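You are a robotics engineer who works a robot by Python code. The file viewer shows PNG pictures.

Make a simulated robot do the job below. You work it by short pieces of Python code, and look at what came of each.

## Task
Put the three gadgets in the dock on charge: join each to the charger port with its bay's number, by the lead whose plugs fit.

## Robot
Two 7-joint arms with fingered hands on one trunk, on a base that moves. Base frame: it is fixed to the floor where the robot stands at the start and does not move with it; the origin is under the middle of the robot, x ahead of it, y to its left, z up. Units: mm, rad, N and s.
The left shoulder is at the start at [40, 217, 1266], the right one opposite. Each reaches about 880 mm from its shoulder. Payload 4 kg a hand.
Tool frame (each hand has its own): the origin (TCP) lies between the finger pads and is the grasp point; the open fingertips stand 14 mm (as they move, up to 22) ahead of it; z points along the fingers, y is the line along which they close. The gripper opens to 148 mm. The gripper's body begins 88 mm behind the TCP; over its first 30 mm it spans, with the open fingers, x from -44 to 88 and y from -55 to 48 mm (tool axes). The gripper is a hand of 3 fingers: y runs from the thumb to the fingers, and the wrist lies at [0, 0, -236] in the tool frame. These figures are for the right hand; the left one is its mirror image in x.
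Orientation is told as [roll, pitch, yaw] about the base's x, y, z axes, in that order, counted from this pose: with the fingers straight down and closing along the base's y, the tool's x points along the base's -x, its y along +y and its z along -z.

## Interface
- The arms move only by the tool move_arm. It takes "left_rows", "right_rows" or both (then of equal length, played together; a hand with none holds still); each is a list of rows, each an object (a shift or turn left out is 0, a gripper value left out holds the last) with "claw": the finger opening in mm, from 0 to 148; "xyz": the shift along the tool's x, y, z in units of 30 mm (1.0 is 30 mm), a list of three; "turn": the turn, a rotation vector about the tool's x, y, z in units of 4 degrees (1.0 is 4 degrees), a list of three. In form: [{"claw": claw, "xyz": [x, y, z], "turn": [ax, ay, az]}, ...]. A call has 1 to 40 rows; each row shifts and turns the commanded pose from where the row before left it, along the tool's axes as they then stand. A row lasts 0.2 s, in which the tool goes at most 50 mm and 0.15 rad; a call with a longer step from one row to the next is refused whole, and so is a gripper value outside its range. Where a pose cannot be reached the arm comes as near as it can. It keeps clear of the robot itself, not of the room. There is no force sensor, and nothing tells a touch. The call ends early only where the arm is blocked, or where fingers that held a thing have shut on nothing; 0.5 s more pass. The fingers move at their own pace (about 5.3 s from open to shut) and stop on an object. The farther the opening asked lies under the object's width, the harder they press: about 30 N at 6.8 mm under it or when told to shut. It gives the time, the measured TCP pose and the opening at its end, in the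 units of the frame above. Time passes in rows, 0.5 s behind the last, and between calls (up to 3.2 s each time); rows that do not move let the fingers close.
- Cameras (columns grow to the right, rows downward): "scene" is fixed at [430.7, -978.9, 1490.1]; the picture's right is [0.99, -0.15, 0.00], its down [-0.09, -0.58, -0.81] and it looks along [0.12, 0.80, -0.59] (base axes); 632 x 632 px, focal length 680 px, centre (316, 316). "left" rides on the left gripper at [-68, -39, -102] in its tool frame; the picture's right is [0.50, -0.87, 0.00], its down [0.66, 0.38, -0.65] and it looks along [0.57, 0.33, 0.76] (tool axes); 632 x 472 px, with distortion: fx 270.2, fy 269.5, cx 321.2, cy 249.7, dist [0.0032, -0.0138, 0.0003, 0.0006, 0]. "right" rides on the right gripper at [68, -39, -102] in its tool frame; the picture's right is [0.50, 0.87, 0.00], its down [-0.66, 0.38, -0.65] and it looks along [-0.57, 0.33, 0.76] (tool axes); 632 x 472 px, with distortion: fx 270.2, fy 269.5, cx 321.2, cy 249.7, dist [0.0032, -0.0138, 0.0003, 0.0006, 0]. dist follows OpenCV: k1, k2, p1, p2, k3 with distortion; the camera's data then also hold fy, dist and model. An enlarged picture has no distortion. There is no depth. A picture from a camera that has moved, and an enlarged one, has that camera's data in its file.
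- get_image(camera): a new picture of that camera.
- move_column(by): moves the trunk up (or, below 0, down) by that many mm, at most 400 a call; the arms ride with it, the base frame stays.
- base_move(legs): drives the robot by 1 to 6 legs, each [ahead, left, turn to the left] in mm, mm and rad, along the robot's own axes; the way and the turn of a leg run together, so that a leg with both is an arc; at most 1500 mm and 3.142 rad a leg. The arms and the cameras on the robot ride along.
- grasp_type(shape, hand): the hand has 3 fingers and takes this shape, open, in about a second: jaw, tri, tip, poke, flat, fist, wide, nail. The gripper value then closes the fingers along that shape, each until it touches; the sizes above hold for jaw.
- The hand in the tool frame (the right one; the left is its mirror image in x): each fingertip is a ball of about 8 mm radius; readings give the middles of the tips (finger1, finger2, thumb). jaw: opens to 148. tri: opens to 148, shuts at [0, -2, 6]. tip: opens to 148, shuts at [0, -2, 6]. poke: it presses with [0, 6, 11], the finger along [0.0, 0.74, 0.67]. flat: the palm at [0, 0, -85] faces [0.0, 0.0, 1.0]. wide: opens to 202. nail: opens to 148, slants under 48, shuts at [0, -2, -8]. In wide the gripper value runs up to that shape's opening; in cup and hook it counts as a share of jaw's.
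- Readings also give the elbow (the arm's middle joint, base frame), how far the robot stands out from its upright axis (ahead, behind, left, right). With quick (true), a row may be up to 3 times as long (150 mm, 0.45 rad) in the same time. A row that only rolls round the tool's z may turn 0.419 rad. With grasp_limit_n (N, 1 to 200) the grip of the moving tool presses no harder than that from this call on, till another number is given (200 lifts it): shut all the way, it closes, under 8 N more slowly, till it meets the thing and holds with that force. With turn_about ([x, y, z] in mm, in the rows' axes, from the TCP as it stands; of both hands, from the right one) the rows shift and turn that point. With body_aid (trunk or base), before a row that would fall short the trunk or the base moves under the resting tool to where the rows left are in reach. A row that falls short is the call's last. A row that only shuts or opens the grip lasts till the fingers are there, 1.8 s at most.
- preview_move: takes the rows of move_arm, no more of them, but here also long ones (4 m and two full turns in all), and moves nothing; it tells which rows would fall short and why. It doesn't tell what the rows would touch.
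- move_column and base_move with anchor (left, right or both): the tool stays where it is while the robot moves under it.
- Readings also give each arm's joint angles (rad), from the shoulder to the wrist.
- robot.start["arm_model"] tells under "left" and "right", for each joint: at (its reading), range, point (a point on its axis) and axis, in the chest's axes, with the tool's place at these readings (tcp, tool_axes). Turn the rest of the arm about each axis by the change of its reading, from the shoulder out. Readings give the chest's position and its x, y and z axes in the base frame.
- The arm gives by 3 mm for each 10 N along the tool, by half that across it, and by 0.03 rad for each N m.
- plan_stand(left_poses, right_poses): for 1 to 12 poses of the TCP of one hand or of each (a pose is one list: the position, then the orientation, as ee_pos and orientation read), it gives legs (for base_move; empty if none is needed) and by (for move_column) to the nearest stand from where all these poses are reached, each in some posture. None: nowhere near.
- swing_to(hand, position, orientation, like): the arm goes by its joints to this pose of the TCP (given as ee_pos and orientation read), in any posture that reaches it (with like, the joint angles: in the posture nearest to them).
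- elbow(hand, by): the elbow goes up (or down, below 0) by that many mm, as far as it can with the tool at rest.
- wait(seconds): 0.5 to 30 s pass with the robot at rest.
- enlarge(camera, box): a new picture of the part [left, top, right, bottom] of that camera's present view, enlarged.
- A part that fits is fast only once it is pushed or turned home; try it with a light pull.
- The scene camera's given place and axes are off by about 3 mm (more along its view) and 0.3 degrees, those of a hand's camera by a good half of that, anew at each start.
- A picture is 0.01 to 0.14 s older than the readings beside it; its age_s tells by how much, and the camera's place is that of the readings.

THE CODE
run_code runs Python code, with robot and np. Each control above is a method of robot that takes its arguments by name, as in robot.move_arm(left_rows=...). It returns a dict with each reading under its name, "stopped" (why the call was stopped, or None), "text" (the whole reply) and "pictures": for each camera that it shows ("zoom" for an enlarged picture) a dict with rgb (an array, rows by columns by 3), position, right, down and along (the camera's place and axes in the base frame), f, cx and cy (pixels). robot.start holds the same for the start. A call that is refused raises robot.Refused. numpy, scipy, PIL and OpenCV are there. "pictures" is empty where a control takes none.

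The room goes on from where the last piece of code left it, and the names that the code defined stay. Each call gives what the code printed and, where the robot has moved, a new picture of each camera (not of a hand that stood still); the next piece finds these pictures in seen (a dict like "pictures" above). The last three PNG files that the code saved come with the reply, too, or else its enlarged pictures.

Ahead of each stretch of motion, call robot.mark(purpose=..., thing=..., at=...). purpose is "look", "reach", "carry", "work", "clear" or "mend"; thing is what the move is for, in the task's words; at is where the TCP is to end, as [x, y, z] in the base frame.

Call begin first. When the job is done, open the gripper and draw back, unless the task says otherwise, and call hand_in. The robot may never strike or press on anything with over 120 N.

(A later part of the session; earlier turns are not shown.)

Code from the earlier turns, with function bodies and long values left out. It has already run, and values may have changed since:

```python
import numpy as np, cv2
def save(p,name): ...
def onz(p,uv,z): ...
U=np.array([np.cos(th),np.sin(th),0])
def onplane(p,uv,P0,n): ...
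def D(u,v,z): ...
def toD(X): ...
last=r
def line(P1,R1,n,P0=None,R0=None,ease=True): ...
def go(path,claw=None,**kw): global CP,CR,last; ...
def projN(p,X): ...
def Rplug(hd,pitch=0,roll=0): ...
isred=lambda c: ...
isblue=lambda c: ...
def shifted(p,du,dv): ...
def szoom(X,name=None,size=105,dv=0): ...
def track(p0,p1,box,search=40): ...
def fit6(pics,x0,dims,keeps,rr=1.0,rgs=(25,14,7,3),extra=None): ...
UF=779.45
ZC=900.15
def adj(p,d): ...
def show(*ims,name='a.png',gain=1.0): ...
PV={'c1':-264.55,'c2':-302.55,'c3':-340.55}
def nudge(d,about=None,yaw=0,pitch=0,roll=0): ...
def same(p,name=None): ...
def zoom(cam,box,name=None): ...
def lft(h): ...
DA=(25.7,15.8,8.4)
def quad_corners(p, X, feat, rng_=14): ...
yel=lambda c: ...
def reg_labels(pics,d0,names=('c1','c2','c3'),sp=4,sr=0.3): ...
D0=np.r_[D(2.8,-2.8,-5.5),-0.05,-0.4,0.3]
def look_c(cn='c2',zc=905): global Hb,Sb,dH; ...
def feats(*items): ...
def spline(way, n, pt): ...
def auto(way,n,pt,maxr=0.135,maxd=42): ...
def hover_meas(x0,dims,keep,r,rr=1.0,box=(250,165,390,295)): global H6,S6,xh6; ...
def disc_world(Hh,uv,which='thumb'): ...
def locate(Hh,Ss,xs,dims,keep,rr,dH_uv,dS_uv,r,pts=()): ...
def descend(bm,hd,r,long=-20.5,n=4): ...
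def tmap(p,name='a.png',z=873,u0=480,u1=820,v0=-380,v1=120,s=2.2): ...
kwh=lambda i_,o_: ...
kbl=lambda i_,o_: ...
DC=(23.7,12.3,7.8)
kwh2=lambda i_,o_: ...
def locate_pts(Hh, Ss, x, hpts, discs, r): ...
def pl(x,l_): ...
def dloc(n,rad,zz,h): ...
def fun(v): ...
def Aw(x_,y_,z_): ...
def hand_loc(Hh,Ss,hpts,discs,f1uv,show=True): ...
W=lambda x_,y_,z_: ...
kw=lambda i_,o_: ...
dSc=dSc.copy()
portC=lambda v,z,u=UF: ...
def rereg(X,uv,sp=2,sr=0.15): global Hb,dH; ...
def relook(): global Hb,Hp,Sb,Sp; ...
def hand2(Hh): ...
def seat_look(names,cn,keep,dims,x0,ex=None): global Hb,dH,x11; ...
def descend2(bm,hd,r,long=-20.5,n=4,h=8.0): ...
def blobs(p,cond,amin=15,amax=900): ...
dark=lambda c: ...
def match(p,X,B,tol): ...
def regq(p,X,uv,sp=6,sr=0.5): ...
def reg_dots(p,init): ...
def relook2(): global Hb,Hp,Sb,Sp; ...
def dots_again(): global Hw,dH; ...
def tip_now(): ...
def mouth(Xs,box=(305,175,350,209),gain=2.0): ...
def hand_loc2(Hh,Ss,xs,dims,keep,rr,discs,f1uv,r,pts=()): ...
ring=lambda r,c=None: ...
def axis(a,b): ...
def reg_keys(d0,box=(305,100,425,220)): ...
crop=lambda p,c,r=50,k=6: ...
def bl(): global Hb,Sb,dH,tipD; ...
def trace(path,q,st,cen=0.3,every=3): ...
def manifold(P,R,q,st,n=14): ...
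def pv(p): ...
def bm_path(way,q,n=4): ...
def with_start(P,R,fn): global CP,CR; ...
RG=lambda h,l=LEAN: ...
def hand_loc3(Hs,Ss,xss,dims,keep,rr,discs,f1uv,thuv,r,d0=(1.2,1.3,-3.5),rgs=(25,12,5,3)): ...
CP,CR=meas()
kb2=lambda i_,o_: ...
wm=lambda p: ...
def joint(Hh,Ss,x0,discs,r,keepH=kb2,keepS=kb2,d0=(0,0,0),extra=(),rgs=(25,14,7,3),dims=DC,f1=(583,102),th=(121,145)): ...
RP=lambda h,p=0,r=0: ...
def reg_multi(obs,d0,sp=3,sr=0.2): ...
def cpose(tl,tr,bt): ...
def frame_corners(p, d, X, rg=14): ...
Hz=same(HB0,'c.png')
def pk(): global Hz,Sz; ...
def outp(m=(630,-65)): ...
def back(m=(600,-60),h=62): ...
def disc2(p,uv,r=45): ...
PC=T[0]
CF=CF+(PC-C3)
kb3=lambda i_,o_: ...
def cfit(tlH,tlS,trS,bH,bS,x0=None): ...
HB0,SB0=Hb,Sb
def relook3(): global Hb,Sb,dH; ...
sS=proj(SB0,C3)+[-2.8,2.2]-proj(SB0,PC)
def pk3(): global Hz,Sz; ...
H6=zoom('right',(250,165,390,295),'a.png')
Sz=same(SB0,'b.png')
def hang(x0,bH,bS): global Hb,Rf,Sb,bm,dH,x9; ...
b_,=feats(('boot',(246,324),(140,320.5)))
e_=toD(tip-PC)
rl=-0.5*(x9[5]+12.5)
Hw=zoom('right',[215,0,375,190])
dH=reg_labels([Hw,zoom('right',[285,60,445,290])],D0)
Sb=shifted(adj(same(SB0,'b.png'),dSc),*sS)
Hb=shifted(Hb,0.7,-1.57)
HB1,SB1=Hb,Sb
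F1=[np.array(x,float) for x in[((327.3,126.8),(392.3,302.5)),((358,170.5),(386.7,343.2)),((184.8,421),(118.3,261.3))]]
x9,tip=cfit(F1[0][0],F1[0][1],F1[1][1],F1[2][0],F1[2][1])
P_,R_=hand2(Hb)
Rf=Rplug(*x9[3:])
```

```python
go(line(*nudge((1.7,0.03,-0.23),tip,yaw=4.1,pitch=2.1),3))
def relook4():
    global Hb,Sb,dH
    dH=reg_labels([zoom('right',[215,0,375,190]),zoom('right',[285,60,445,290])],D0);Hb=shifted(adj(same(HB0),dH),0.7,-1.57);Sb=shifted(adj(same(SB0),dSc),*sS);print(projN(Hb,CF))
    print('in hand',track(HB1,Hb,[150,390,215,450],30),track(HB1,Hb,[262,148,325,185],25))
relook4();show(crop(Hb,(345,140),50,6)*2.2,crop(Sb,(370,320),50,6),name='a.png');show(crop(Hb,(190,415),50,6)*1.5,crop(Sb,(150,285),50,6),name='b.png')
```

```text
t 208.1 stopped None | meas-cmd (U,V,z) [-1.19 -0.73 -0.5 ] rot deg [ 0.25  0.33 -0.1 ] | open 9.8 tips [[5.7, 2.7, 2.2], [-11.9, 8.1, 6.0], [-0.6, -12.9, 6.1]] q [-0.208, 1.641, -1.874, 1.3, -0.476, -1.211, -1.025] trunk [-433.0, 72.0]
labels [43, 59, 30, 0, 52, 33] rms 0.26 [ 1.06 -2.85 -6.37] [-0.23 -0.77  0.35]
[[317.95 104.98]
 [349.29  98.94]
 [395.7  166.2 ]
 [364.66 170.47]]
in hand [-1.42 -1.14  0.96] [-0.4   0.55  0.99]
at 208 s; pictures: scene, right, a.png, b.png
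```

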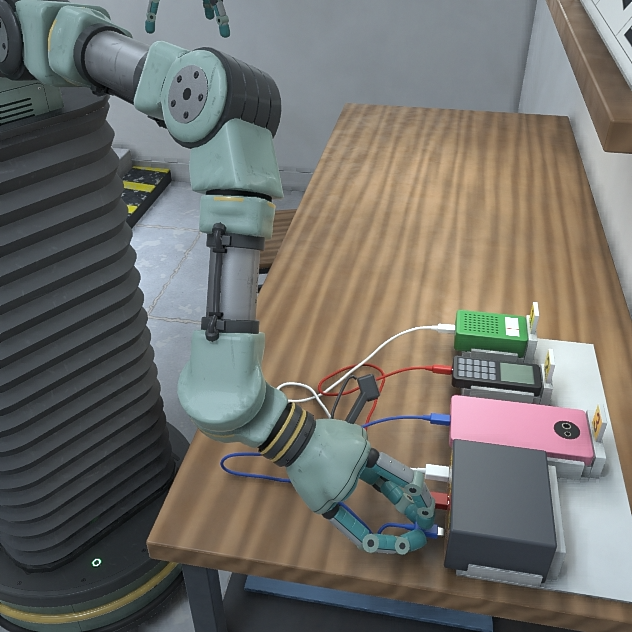

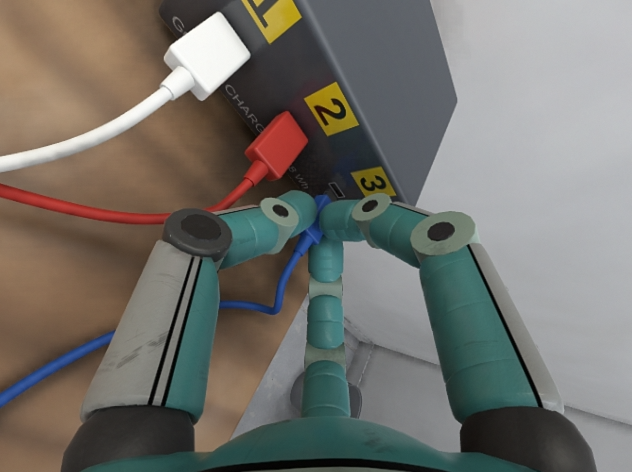

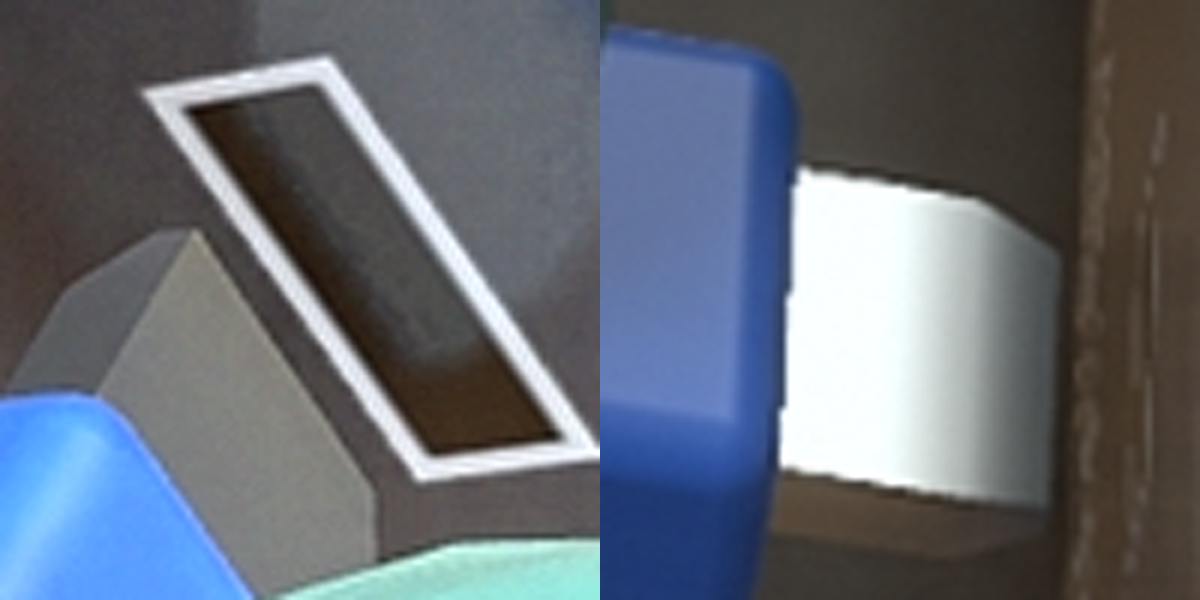

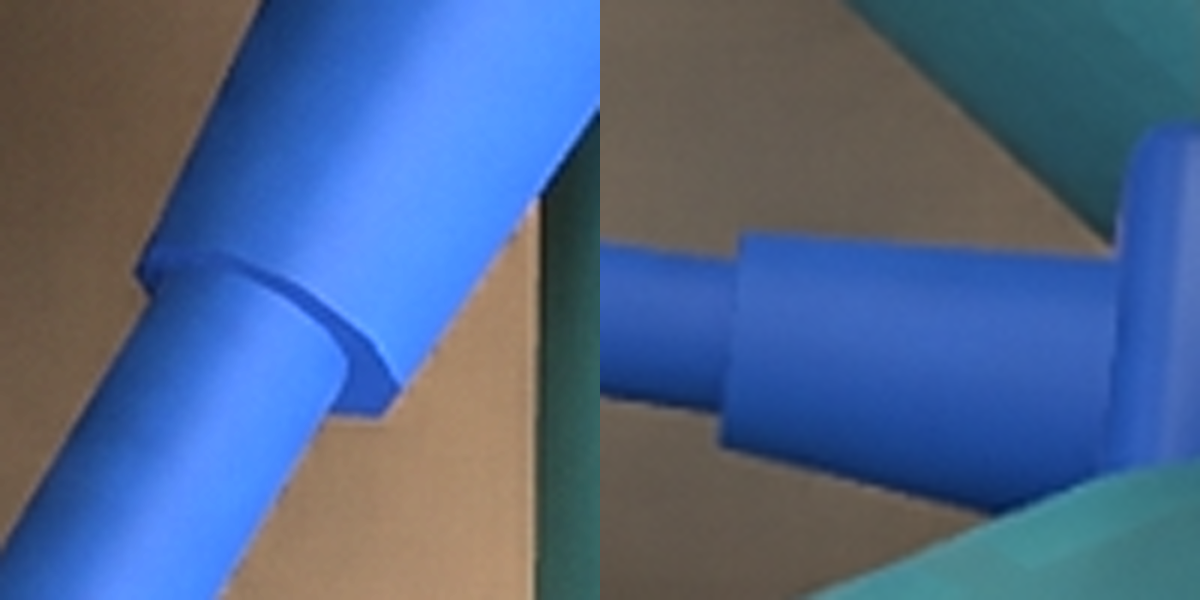

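```python
Hb=shifted(Hb,0.4,0.1);HB1,SB1=Hb,Sb
F1=[np.array(x,float) for x in[((327.8,128),(396.8,312.3)),((357.5,172),(394.5,354.5)),((183.9,420.5),(121.7,291.3))]]
tipD=cpose(*F1);e_=tipD-toD(PC);assert abs(e_[1])<2 and abs(e_[2])<2
robot.mark(purpose='work',thing='blue lead, small plug into charger port 3',at=(CP+D(9,-e_[1],-e_[2])).tolist())
go([(CP+D(u,-e_[1],-e_[2]-z),CR) for u,z in[(0.5,0),(1.8,0),(3.2,0.1),(4.6,0.3)]])
def pk3():
    global Hz,Sz
    Hz=same(HB0,'c.png');Sz=same(SB0);mouth(PC+D(-10,0,0),box=(308,178,353,212),gain=2.0)
    print('plug',track(SB1,Sz,[320,335,350,380],70),'boot',track(SB1,Sz,[100,265,150,305],70),'charger',track(SB1,Sz,[385,500,470,600],10),'in hand',track(HB1,Hz,[150,390,215,440],30),track(HB1,Hz,[270,148,325,180],25))
pk3()
```

```text
tipL [ 777.24 -337.38  898.8 ] [0.02, 0.02]
tipR [ 777.19 -344.56  898.55] [0.04, 0.04]
boot [ 737.44 -340.7   898.33] [0.05, 0.05]
len 39.78297246164912 yaw -0.3871954907705976 pitch(nose up) -0.08421730551058204
roll 1.9609261529379096 w 7.186940466704368 tip-port [-2.01 -0.17 -1.77]
t 209.4 stopped None | meas-cmd (U,V,z) [-2.23  0.75  0.73] rot deg [ 0.25  0.33 -0.22] | open 9.8 tips [[5.7, 2.7, 2.2], [-12.7, 8.4, 5.9], [-0.6, -12.9, 6.1]] q [-0.204, 1.644, -1.868, 1.292, -0.489, -1.192, -1.026] trunk [-433.0, 72.0]
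plug [20.76 -6.11  0.99] boot [21.64 -8.59  0.99] charger [-0.03 -0.01  0.99] in hand [-13.     1.96   0.98] [1.1  6.26 0.97]
at 209 s; pictures: scene, right, c.png, a.png, b.png
```

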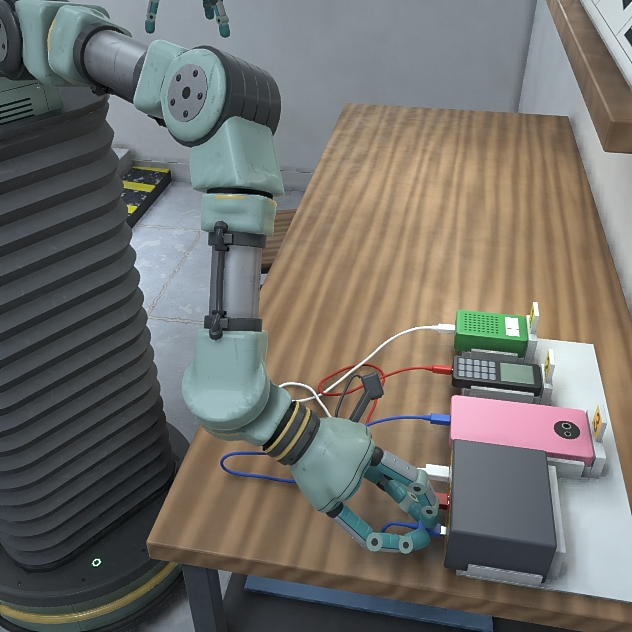

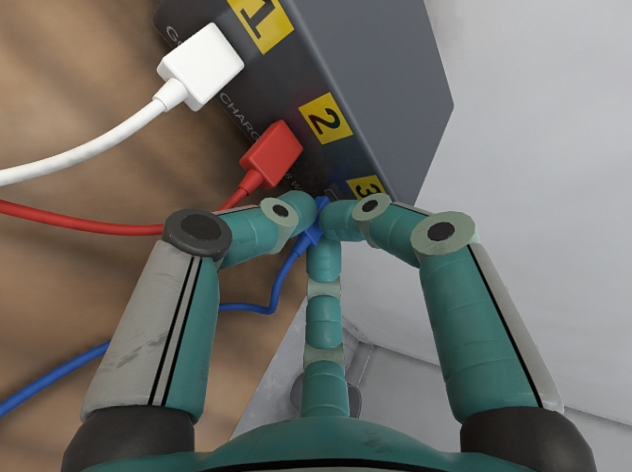

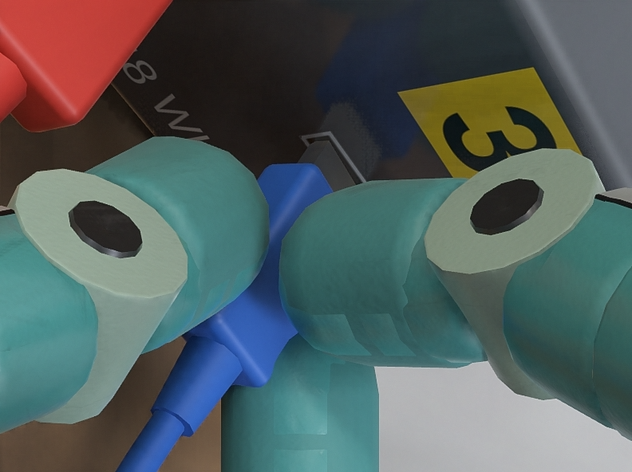

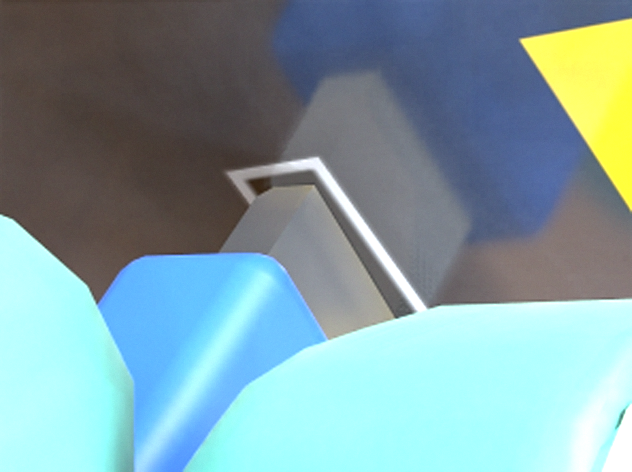

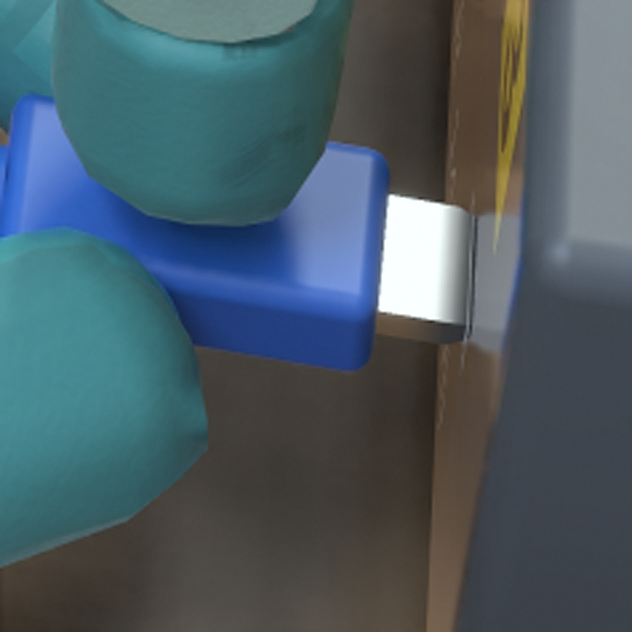

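```python
relook4();Mz=adj(zoom('right',(308,178,353,212)),dH);vs=projN(Mz,CF);print(vs);Mz=shifted(Mz,*(np.array([(224,172),(319,156)])-vs[:2]).mean(0))
def mouthpts(*uvs):
    o=[toD(onplane(Mz,u_,PC,U)-PC) for u_ in uvs];print(np.array(o));d=o[0]-o[1];print('roll',np.degrees(np.arctan2(d[2],d[1])))
mouthpts((314,185),(396,318),(273,186));mouthpts((313,170),(416,311),(247,180))
b_,=feats(('boot',(183.9-13,420.5+2),(121.7+21.6,291.3-8.6)));print(b_-toD(PC));axis(b_,toD(PC))
```

```text
labels [54, 60, 21, 0, 47, 24] rms 0.22 [ 0.59 -2.56 -7.19] [-0.16 -0.72  0.27]
[[299.12 136.25]
 [329.95 130.96]
 [377.24 196.76]
 [346.67 200.34]]
in hand [-13.24   1.77   0.98] [0.81 6.12 0.97]
[[222.45 176.79]
 [315.2  160.86]
 [457.45 358.81]
 [365.49 369.59]]
[[ 0.    4.08  1.29]
 [ 0.   -3.1   0.61]
 [ 0.    4.35 -0.65]]
roll 5.415600677319879
[[ 0.    4.79  1.74]
 [ 0.   -2.88  1.8 ]
 [ 0.    4.85 -1.66]]
roll -0.4319624680857069
boot [ 740.47 -339.09  898.98] [0.09, 0.09]
[-38.76   1.71  -1.06]
len 38.80912070537323 yaw -2.5270476530082866 pitch(nose up) 1.571664229497143
at 209 s; pictures: 627_zoom.png, 628_zoom.png, 629_zoom.png
```

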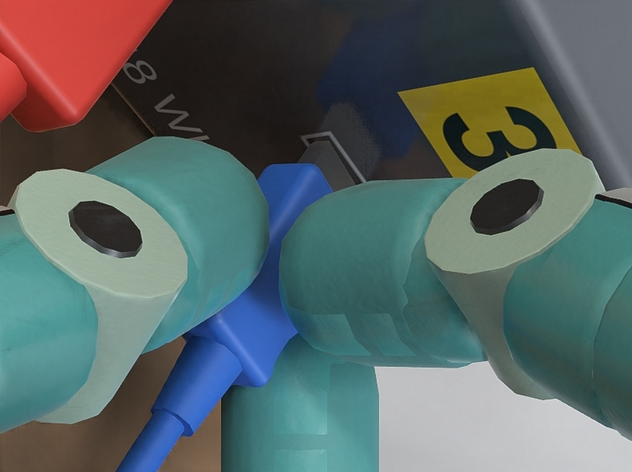

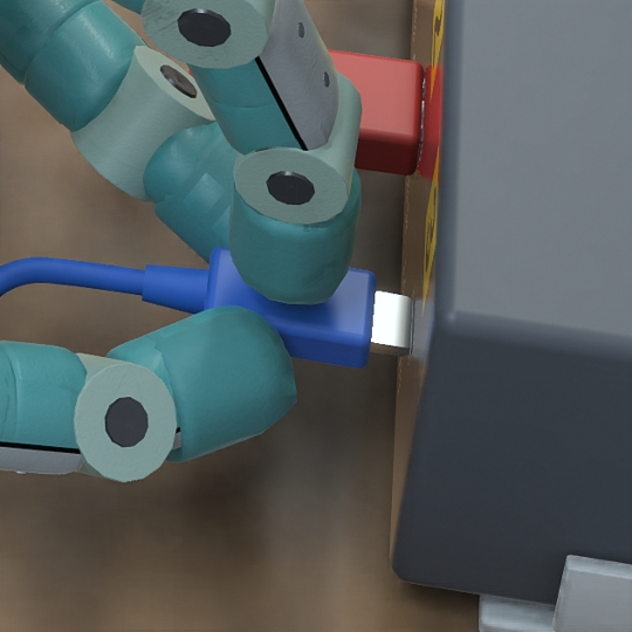

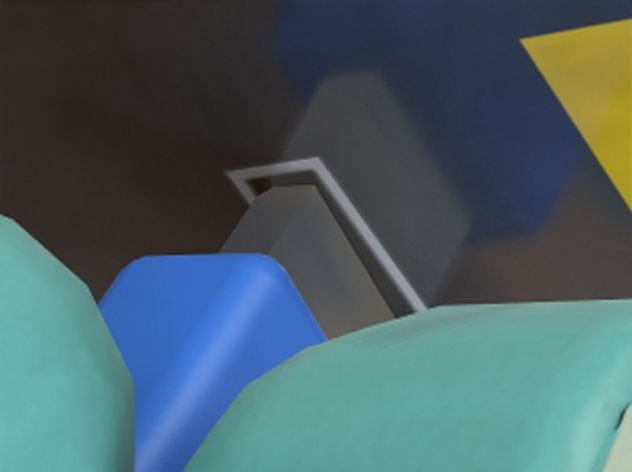

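```python
go([nudge((u,-0.9*b,0.5*b),PC,roll=-5*b) for u,b in[(0.2,.5),(1.0,1),(2.2,1),(3.5,1)]],claw=4,grasp_limit_n=7.5);pk3()
```

```text
t 210.4 stopped None | meas-cmd (U,V,z) [-3.54 -0.23 -0.35] rot deg [ 0.21  0.31 -0.32] | open 11.1 tips [[3.4, 2.0, 1.3], [-11.8, 6.9, 6.4], [0.2, -11.9, 6.1]] q [-0.197, 1.658, -1.833, 1.319, -0.449, -1.138, -1.19] trunk [-433.0, 72.0]
plug [32.27 -3.83  0.99] boot [31.67 -1.27  0.98] charger [-0.01 -0.02  0.99] in hand [-10.96  11.41   0.98] [-3.59  9.06  0.97]
at 210 s; pictures: scene, right, c.png, a.png, b.png
```

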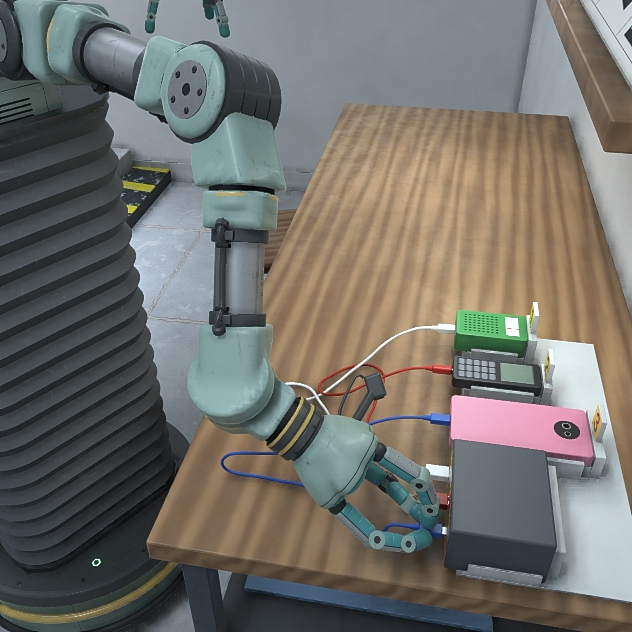

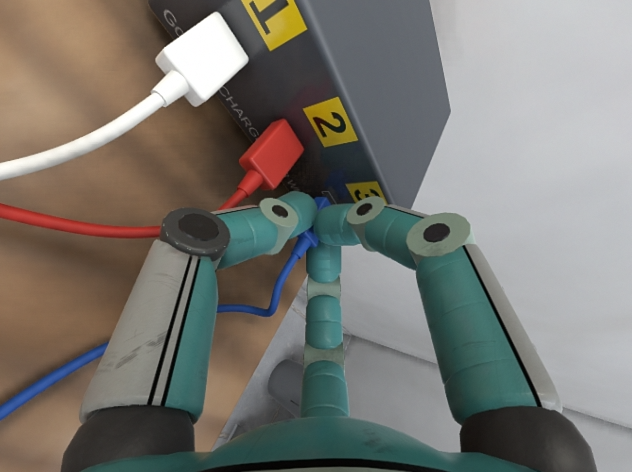

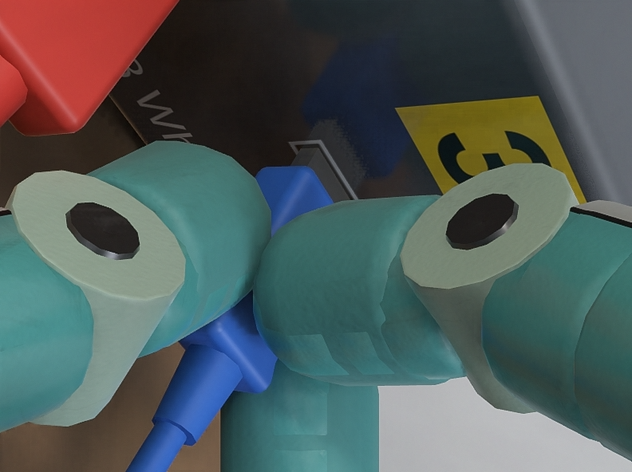

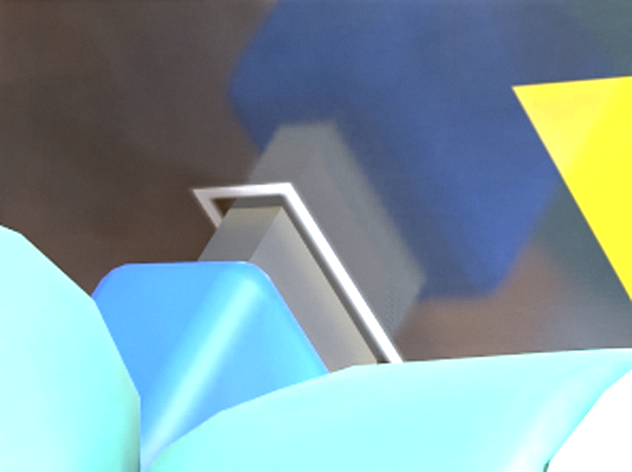

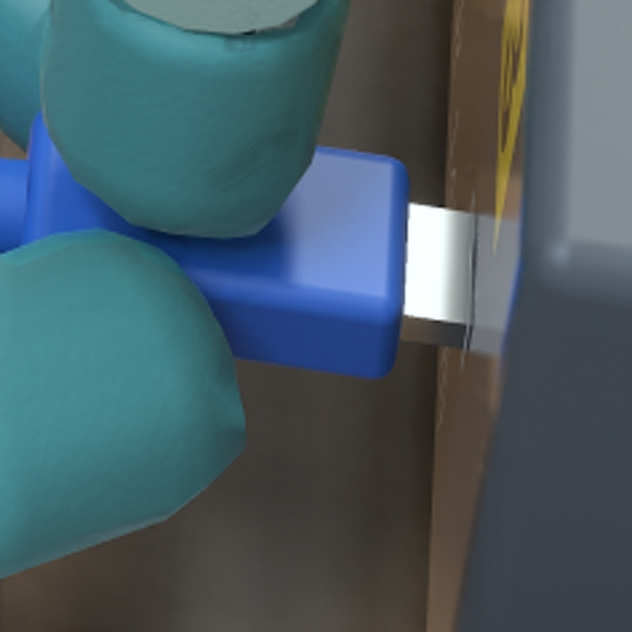

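```python
relook4();b_,=feats(('boot',(183.9-11,420.5+11.4),(121.7+31.7,291.3-1.3)));e_=toD(PC)-b_;print(-e_)
go([(CP+D(s*5.2,0.4*e_[1]*min(1,2.5*s),0.35*e_[2]*min(1,2.5*s)),CR) for s in (.2,.4,.6,.8,1)]);pk3()
```

```text
labels [53, 55, 14, 0, 48, 26] rms 0.22 [ 1.27 -1.82 -5.75] [-0.23 -0.72  0.27]
[[287.54 141.89]
 [320.41 139.39]
 [362.48 206.03]
 [330.29 207.01]]
in hand [-11.05  11.3    0.98] [-3.72  8.78  0.96]
boot [ 741.95 -340.59  899.58] [0.03, 0.03]
[-37.28   0.21  -0.46]
t 211.5 stopped None | meas-cmd (U,V,z) [-6.61 -1.1  -0.61] rot deg [ 0.28  0.54 -0.24] | open 11.3 tips [[3.4, 2.0, 1.3], [-11.8, 6.9, 6.4], [-0.3, -12.5, 5.7]] q [-0.197, 1.656, -1.831, 1.306, -0.459, -1.122, -1.185] trunk [-433.0, 72.0]
plug [42.61 -0.68  0.98] boot [39.95  3.44  0.98] charger [0.05 0.01 0.96] in hand [-11.64  18.33   0.98] [-10.26  11.08   0.96]
at 212 s; pictures: scene, c.png, a.png, b.png
```

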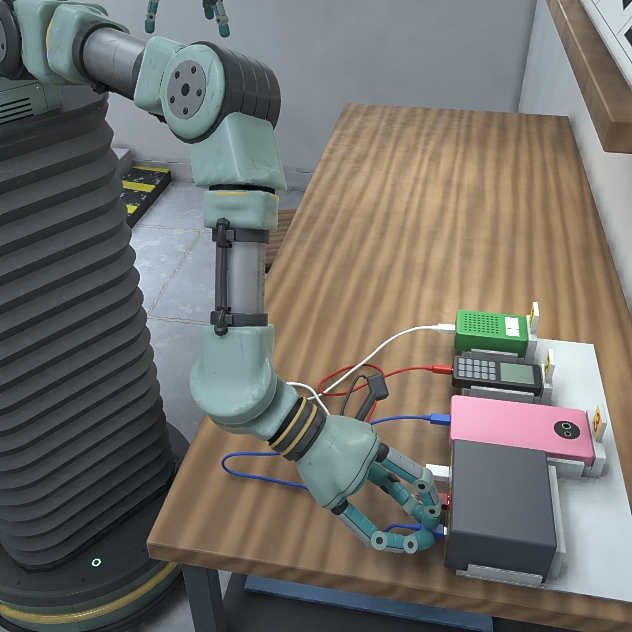

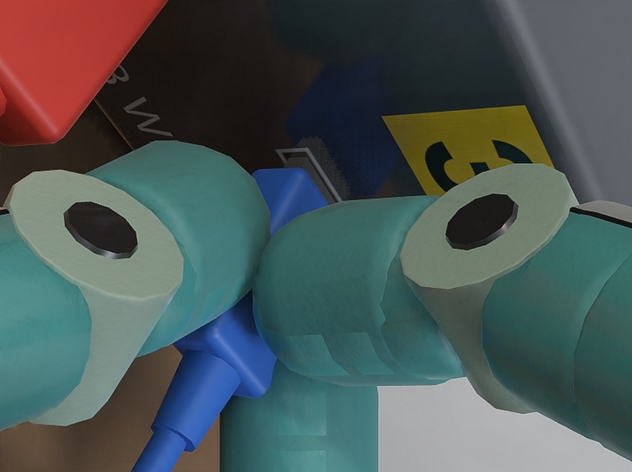

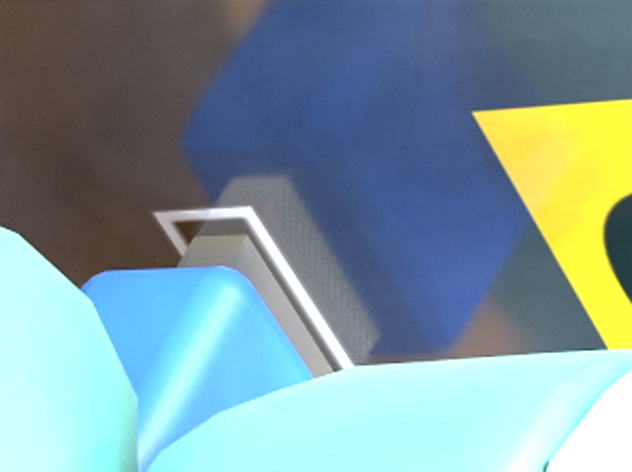

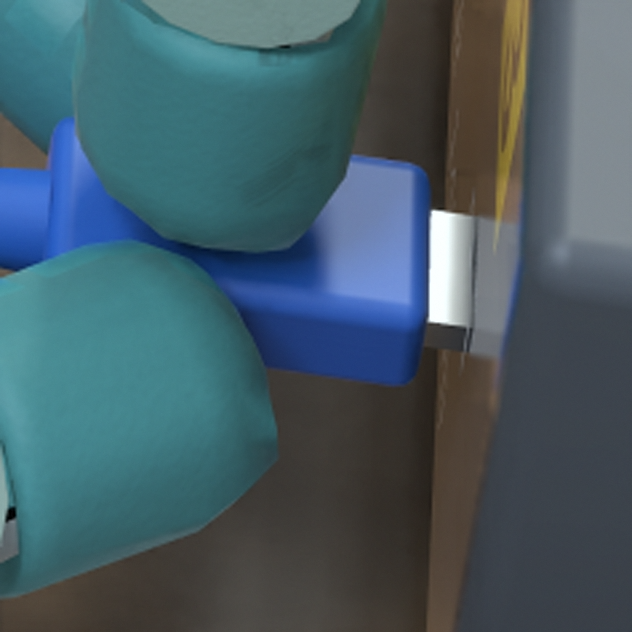

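```python
go([(CP+D(s*3.8,0.4*min(1,2.5*s),0.5*min(1,2.5*s)),CR) for s in (.25,.5,.75,1)],claw=4,grasp_limit_n=8.5);pk3()
```

```text
t 212.5 stopped None | meas-cmd (U,V,z) [-6.4  -0.54 -0.61] rot deg [ 0.28  0.54 -0.24] | open 9.8 tips [[3.1, 0.4, 1.1], [-11.8, 6.9, 6.4], [-0.2, -12.5, 5.7]] q [-0.195, 1.656, -1.824, 1.293, -0.469, -1.107, -1.187] trunk [-433.0, 72.0]
plug [61.91  1.44  0.95] boot [62.05  3.14  0.98] charger [0.13 0.05 0.92] in hand [-14.25  16.36   0.99] [-7.55 13.87  0.9 ]
at 213 s; pictures: scene, right, c.png, a.png, b.png
```

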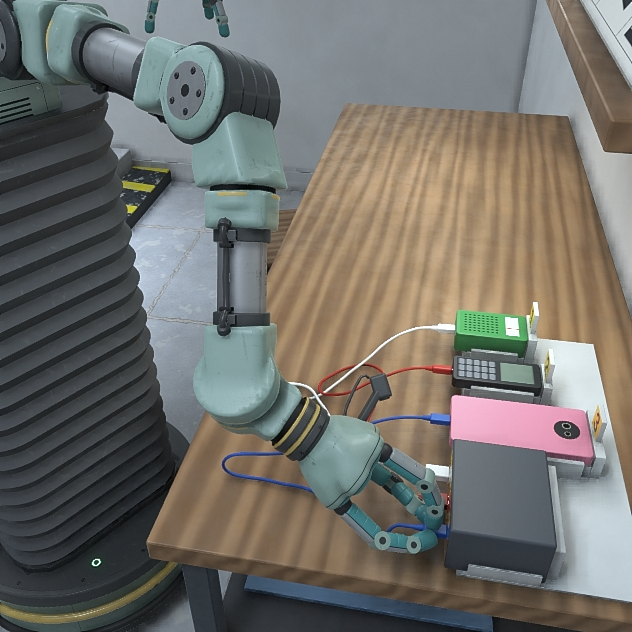

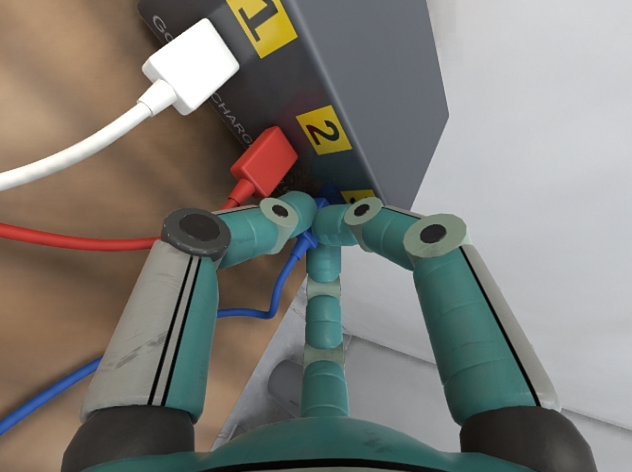

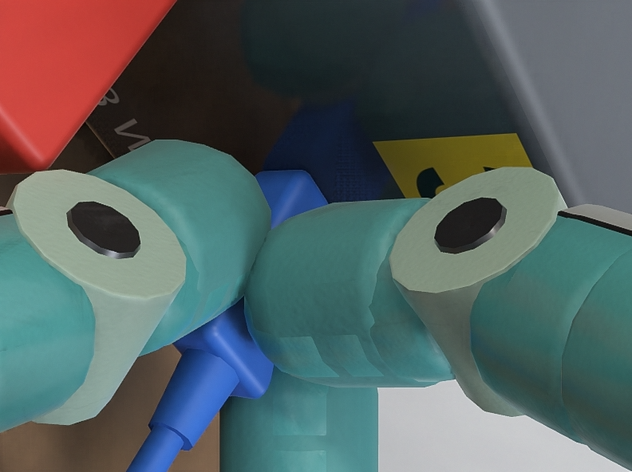

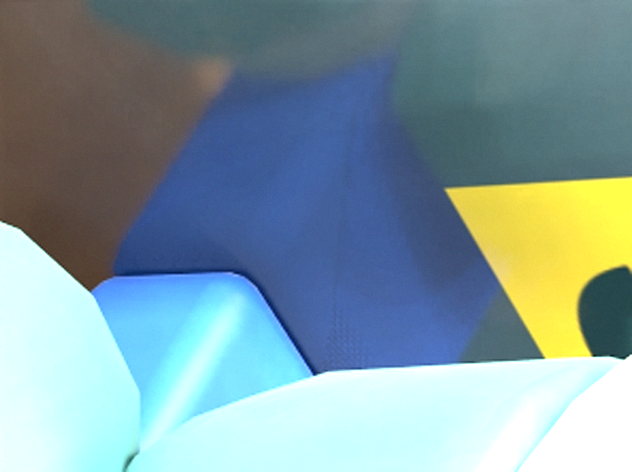

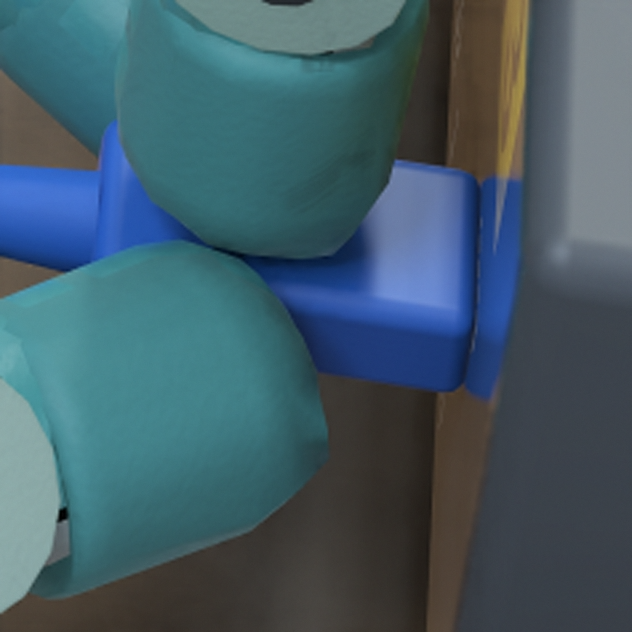

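```python
M0=szoom(PC+D(-10,0,0),size=36)
go([(CP+D(0.6,0,0),CR),(CP+D(1.2,0,0),CR)]);M1=same(M0);print('plug',track(M0,M1,[380,270,455,400],25))
go([(CP+D(-s,0,0),CR) for s in(2.5,5.5,8,9.3)]);M2=same(M0);show(M1['rgb'],M2['rgb'])
print('plug',track(M1,M2,[380,270,455,400],25),'charger',track(M1,M2,[500,200,620,320],25),'finger',track(M1,M2,[40,400,200,600],35))
```

```text
t 213.0 stopped None | meas-cmd (U,V,z) [-7.32 -0.45 -0.81] rot deg [ 0.28  0.54 -0.47] | open 9.8 tips [[2.3, 1.2, 0.3], [-11.8, 6.9, 6.4], [-0.2, -12.5, 5.7]] q [-0.195, 1.656, -1.822, 1.292, -0.471, -1.101, -1.189] trunk [-433.0, 72.0]
plug [0.69 0.45 1.  ]
t 214.1 stopped None | meas-cmd (U,V,z) [-0.94  0.35 -0.51] rot deg [ 0.14  0.32 -0.25] | open 9.3 tips [[3.2, 0.3, 1.1], [-12.7, 7.5, 6.0], [-0.2, -12.5, 5.7]] q [-0.197, 1.658, -1.829, 1.312, -0.45, -1.133, -1.19] trunk [-433.0, 72.0]
plug [-0.27 -1.02  1.  ] charger [ 0.79 -1.56  1.  ] finger [-23.05  -9.91   0.99]
at 214 s; pictures: scene, a.png
```

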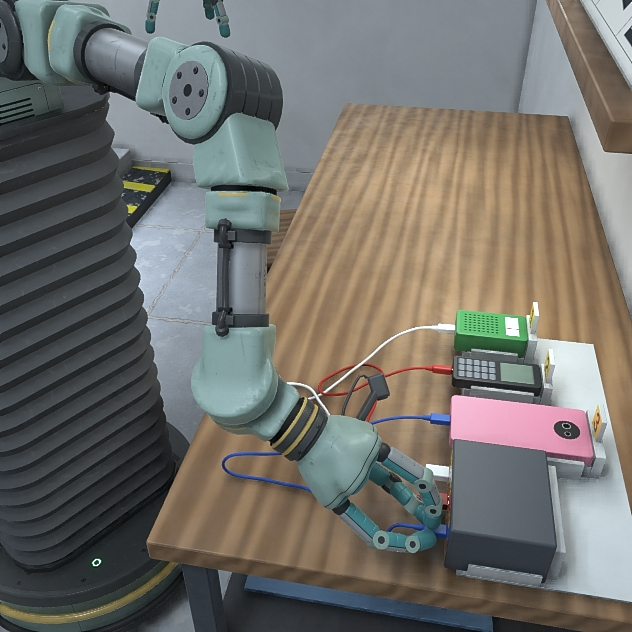

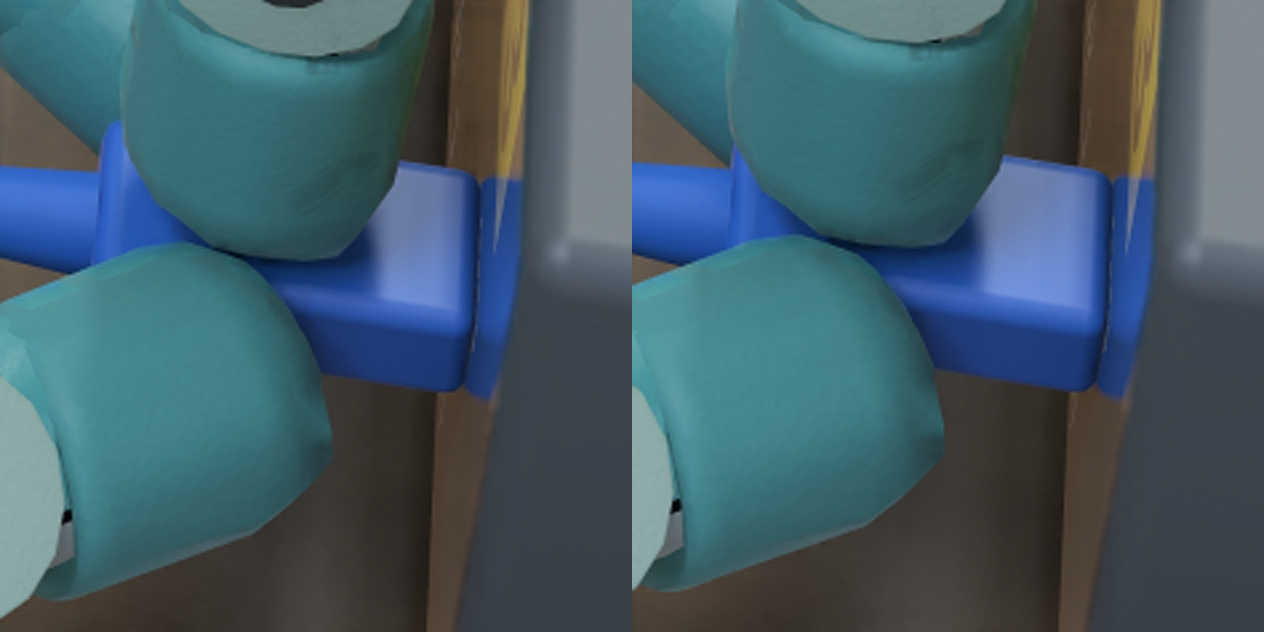

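```python
go([(CP+D(-s,0,0),CR) for s in(0.7,1.4)]);M3=same(M0,'a.png')
print('plug',track(M1,M3,[380,270,455,400],25),'charger',track(M1,M3,[500,200,620,320],25),'finger',track(M1,M3,[50,400,200,600],45))
dH=reg_labels([zoom('right',[215,0,375,190]),zoom('right',[285,60,445,290])],D0);Hb=adj(same(H6,'b.png'),dH);P_,R_=hand2(Hb)
for nm,t in [('thumb distal shut',(0,-24,-14.5)),('open',(0,-29.4,-14)),('tip open',(0,-19,6))]: print(nm,toD(P_+R_@np.array(t)))
HR=zoom('right',[130,10,330,260],'c.png')
```

```text
t 215.0 stopped None | meas-cmd (U,V,z) [ 0.07 -1.27  0.09] rot deg [ 0.26  0.2  -0.13] | open 8.8 tips [[3.2, 0.3, 1.1], [-12.7, 7.5, 6.0], [-0.2, -12.5, 5.7]] q [-0.197, 1.662, -1.829, 1.318, -0.447, -1.14, -1.19] trunk [-433.0, 72.0]
plug [-0.61 -3.84  0.99] charger [ 0.87 -1.62  0.99] finger [-29.26 -21.16   0.99]
labels [60, 56, 0, 0, 45, 11] rms 0.25 [ 1.77 -2.65 -5.83] [-0.24 -0.65  0.34]
thumb distal shut [ 743.03 -316.61  906.63]
open [ 742.37 -312.07  903.75]
tip open [ 761.27 -323.    898.16]
at 215 s; pictures: scene, a.png, b.png, c.png
```

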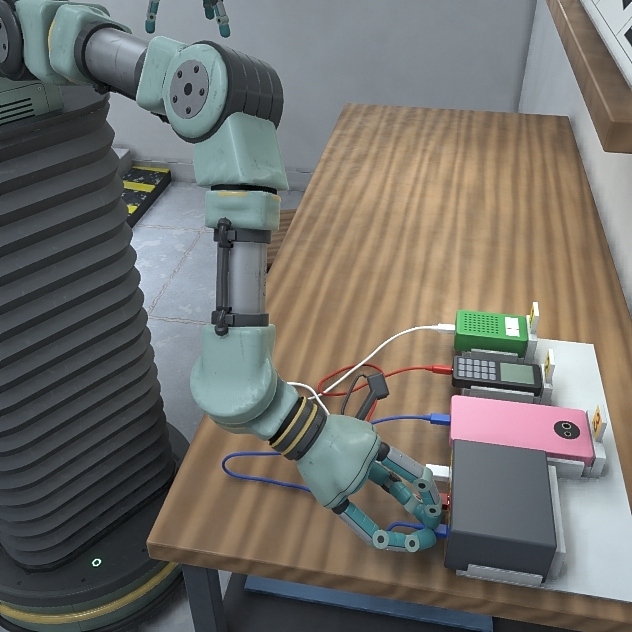

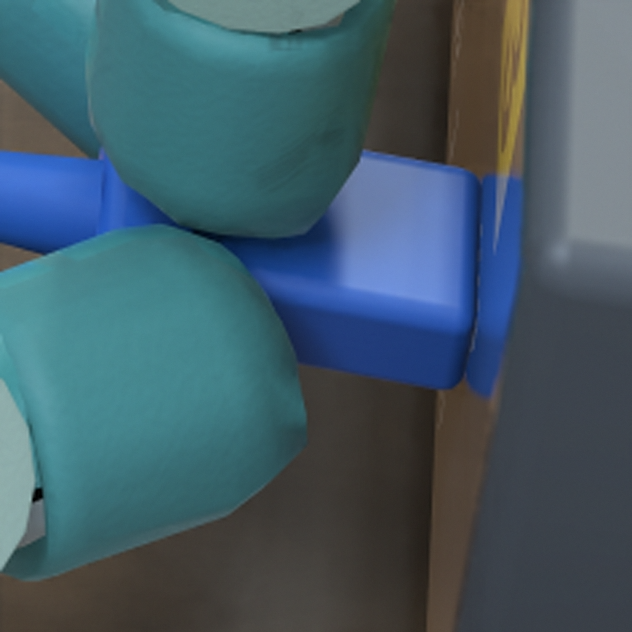

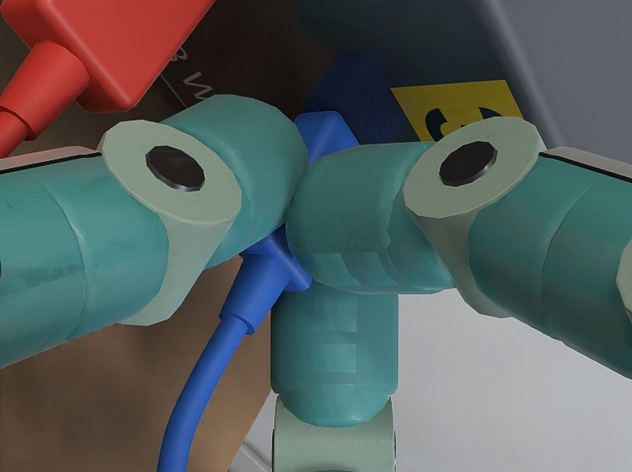

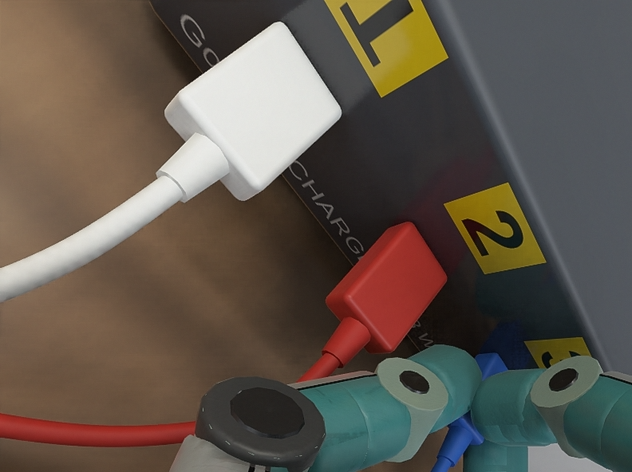

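```python
robot.mark(purpose='clear',thing='blue lead, small plug in charger port 3',at=(CP+D(-13,0,21)).tolist())
go([(CP+D(*w),CR) for w in[(0.6,0,-0.2),(0.3,0,0),(-1.5,-0.3,3),(-6,-0.3,12),(-13,0,21)]],claw=18,grasp_limit_n=5)
M4=same(M0,'a.png');SRz=szoom(D(772,PV['c2'],ZC),'b.png',30);SWz=szoom(D(772,PV['c1'],ZC),'c.png',30)
```

```text
t 217.3 stopped None | meas-cmd (U,V,z) [ 0.46 -2.12 -0.31] rot deg [ 0.26  0.2  -0.13] | open 17.8 tips [[15.0, 8.5, 5.3], [-14.9, 8.3, 5.9], [-0.5, -16.5, 6.2]] q [-0.208, 1.716, -1.854, 1.407, -0.433, -1.201, -1.168] trunk [-433.0, 72.0]
at 217 s; pictures: scene, right, a.png, b.png, c.png
```

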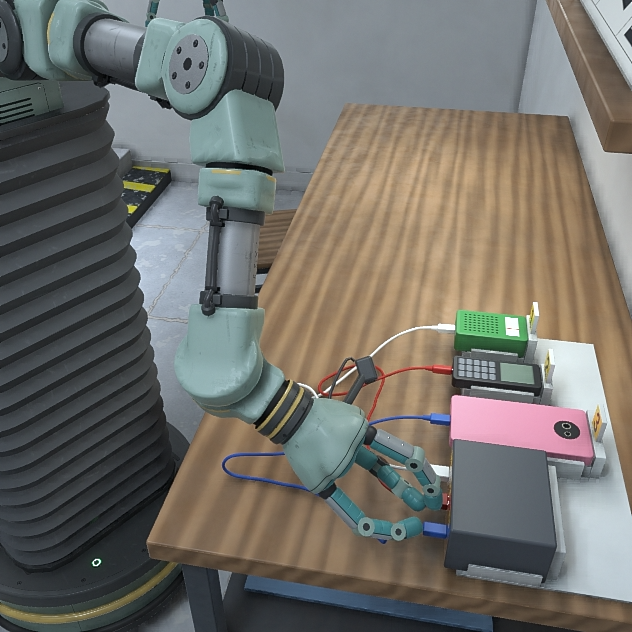

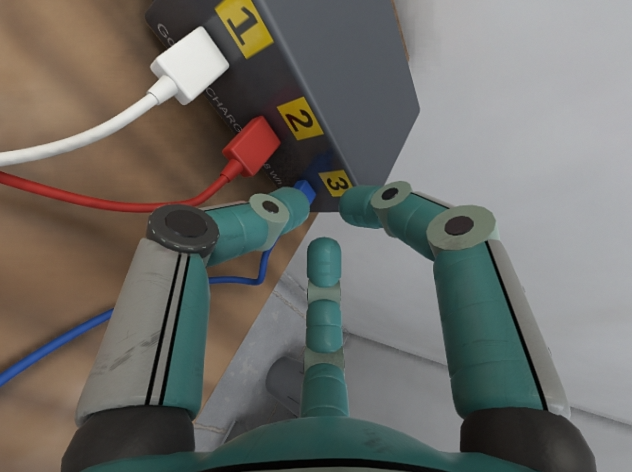

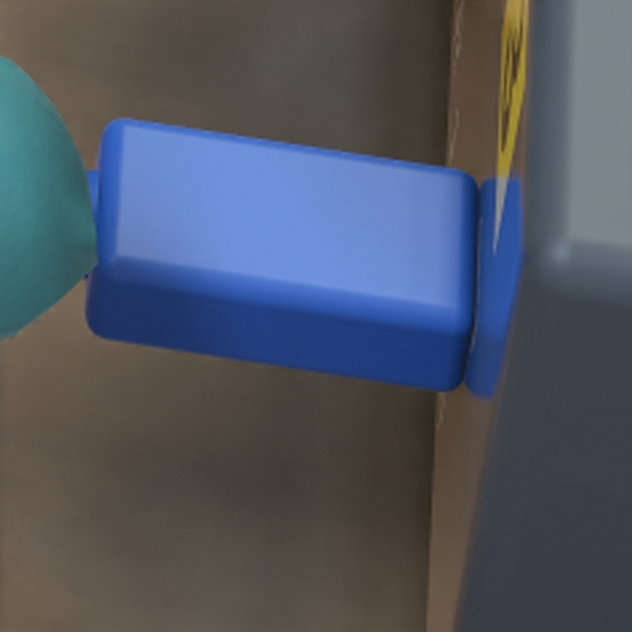

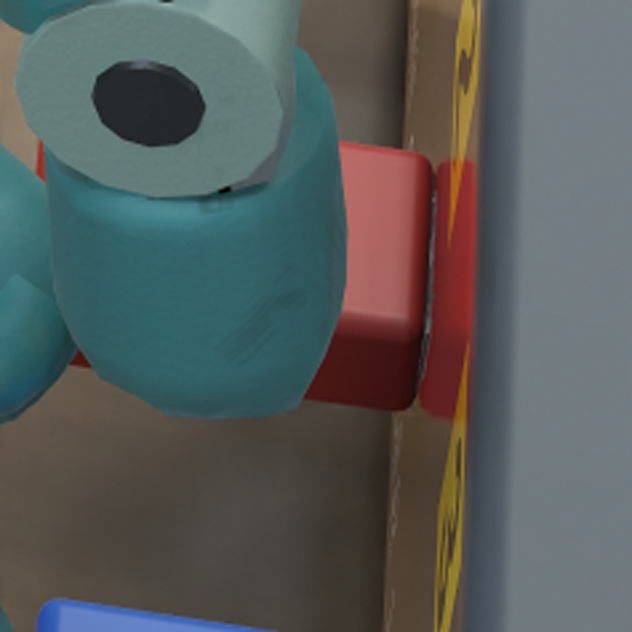

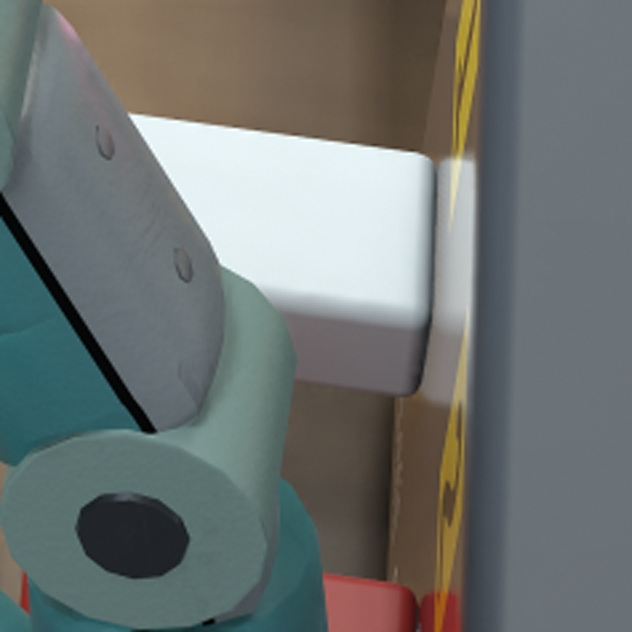

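```python
for nm,p,uvs,v in[('red',SRz,[(433,178),(431,250),(427,320)],PV['c2']),('white',SWz,[(435,175),(433,240),(430,310)],PV['c1'])]:
    print(nm,[toD(onz(adj(p,dSc),u_,ZC+3.4)).round(2) for u_ in uvs])
print('blue',[toD(onz(adj(M4,dSc),u_,ZC+3.1)).round(2) for u_ in[(480,195),(478,255),(475,318)]])
dH=reg_labels([zoom('right',[200,0,380,220])],D0);HR=adj(zoom('right',[140,10,300,190]),dH)
kk=lambda i_,o_:isred(i_)&~isred(o_);kk2=lambda i_,o_:(i_.min(1)>110)&(o_.min(1)<100)
xr,Xr,Er=fit6([HR],[*D(UF,PV['c2'],ZC),-19,0,0],DA,[kk],rgs=(8,4,3));xw_,Xw_,Ew_=fit6([HR],[*D(UF,PV['c1'],ZC),-19,0,0],DA,[kk2],rgs=(8,4,3));print(toD(xr[:3]),toD(xw_[:3]))
show(crop(SRz,(425,280),150,2),crop(SWz,(425,280),150,2),crop(M4,(475,280),150,2),name='a.png',gain=1.5);save(HR,'b.png')
old=[(k,v) for k,v in globals().items() if isinstance(v,dict) and v.get('cam')=='scene' and 'box' in v and v['box'][0]<446<v['box'][2] and v['box'][1]<500<v['box'][3]];print([(k,v['box']) for k,v in old])
```

```text
red [array([ 779.25, -296.76,  903.55]), array([ 779.29, -302.79,  903.55]), array([ 779.19, -308.61,  903.55])]
white [array([ 779.42, -258.43,  903.55]), array([ 779.44, -264.35,  903.55]), array([ 779.4 , -270.66,  903.55])]
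blue [array([ 779.33, -336.68,  903.25]), array([ 779.34, -341.29,  903.25]), array([ 779.29, -346.1 ,  903.25])]
labels [51, 46, 26] rms 0.23 [ 1.62 -1.98 -6.64] [-0.21 -0.5   0.33]
[ 637.79 -539.16  901.21  -20.48    1.42   -1.65] [73] [0.41]
[ 650.13 -503.76  901.36  -19.23   -0.19   -1.78] [95] [0.11]
[ 778.58 -302.14  901.21] [ 778.72 -264.65  901.36]
[('Sr', [380, 447, 485, 552]), ('S11', [380, 447, 485, 552]), ('S12', [380, 447, 485, 552]), ('Sb', [388, 485, 478, 575]), ('Sw', [319, 458, 459, 598]), ('Sz', [388, 485, 478, 575]), ('SB0', [388, 485, 478, 575]), ('SB1', [388, 485, 478, 575]), ('SRz', [426, 489, 456, 519])]
at 217 s; pictures: a.png, b.png
```

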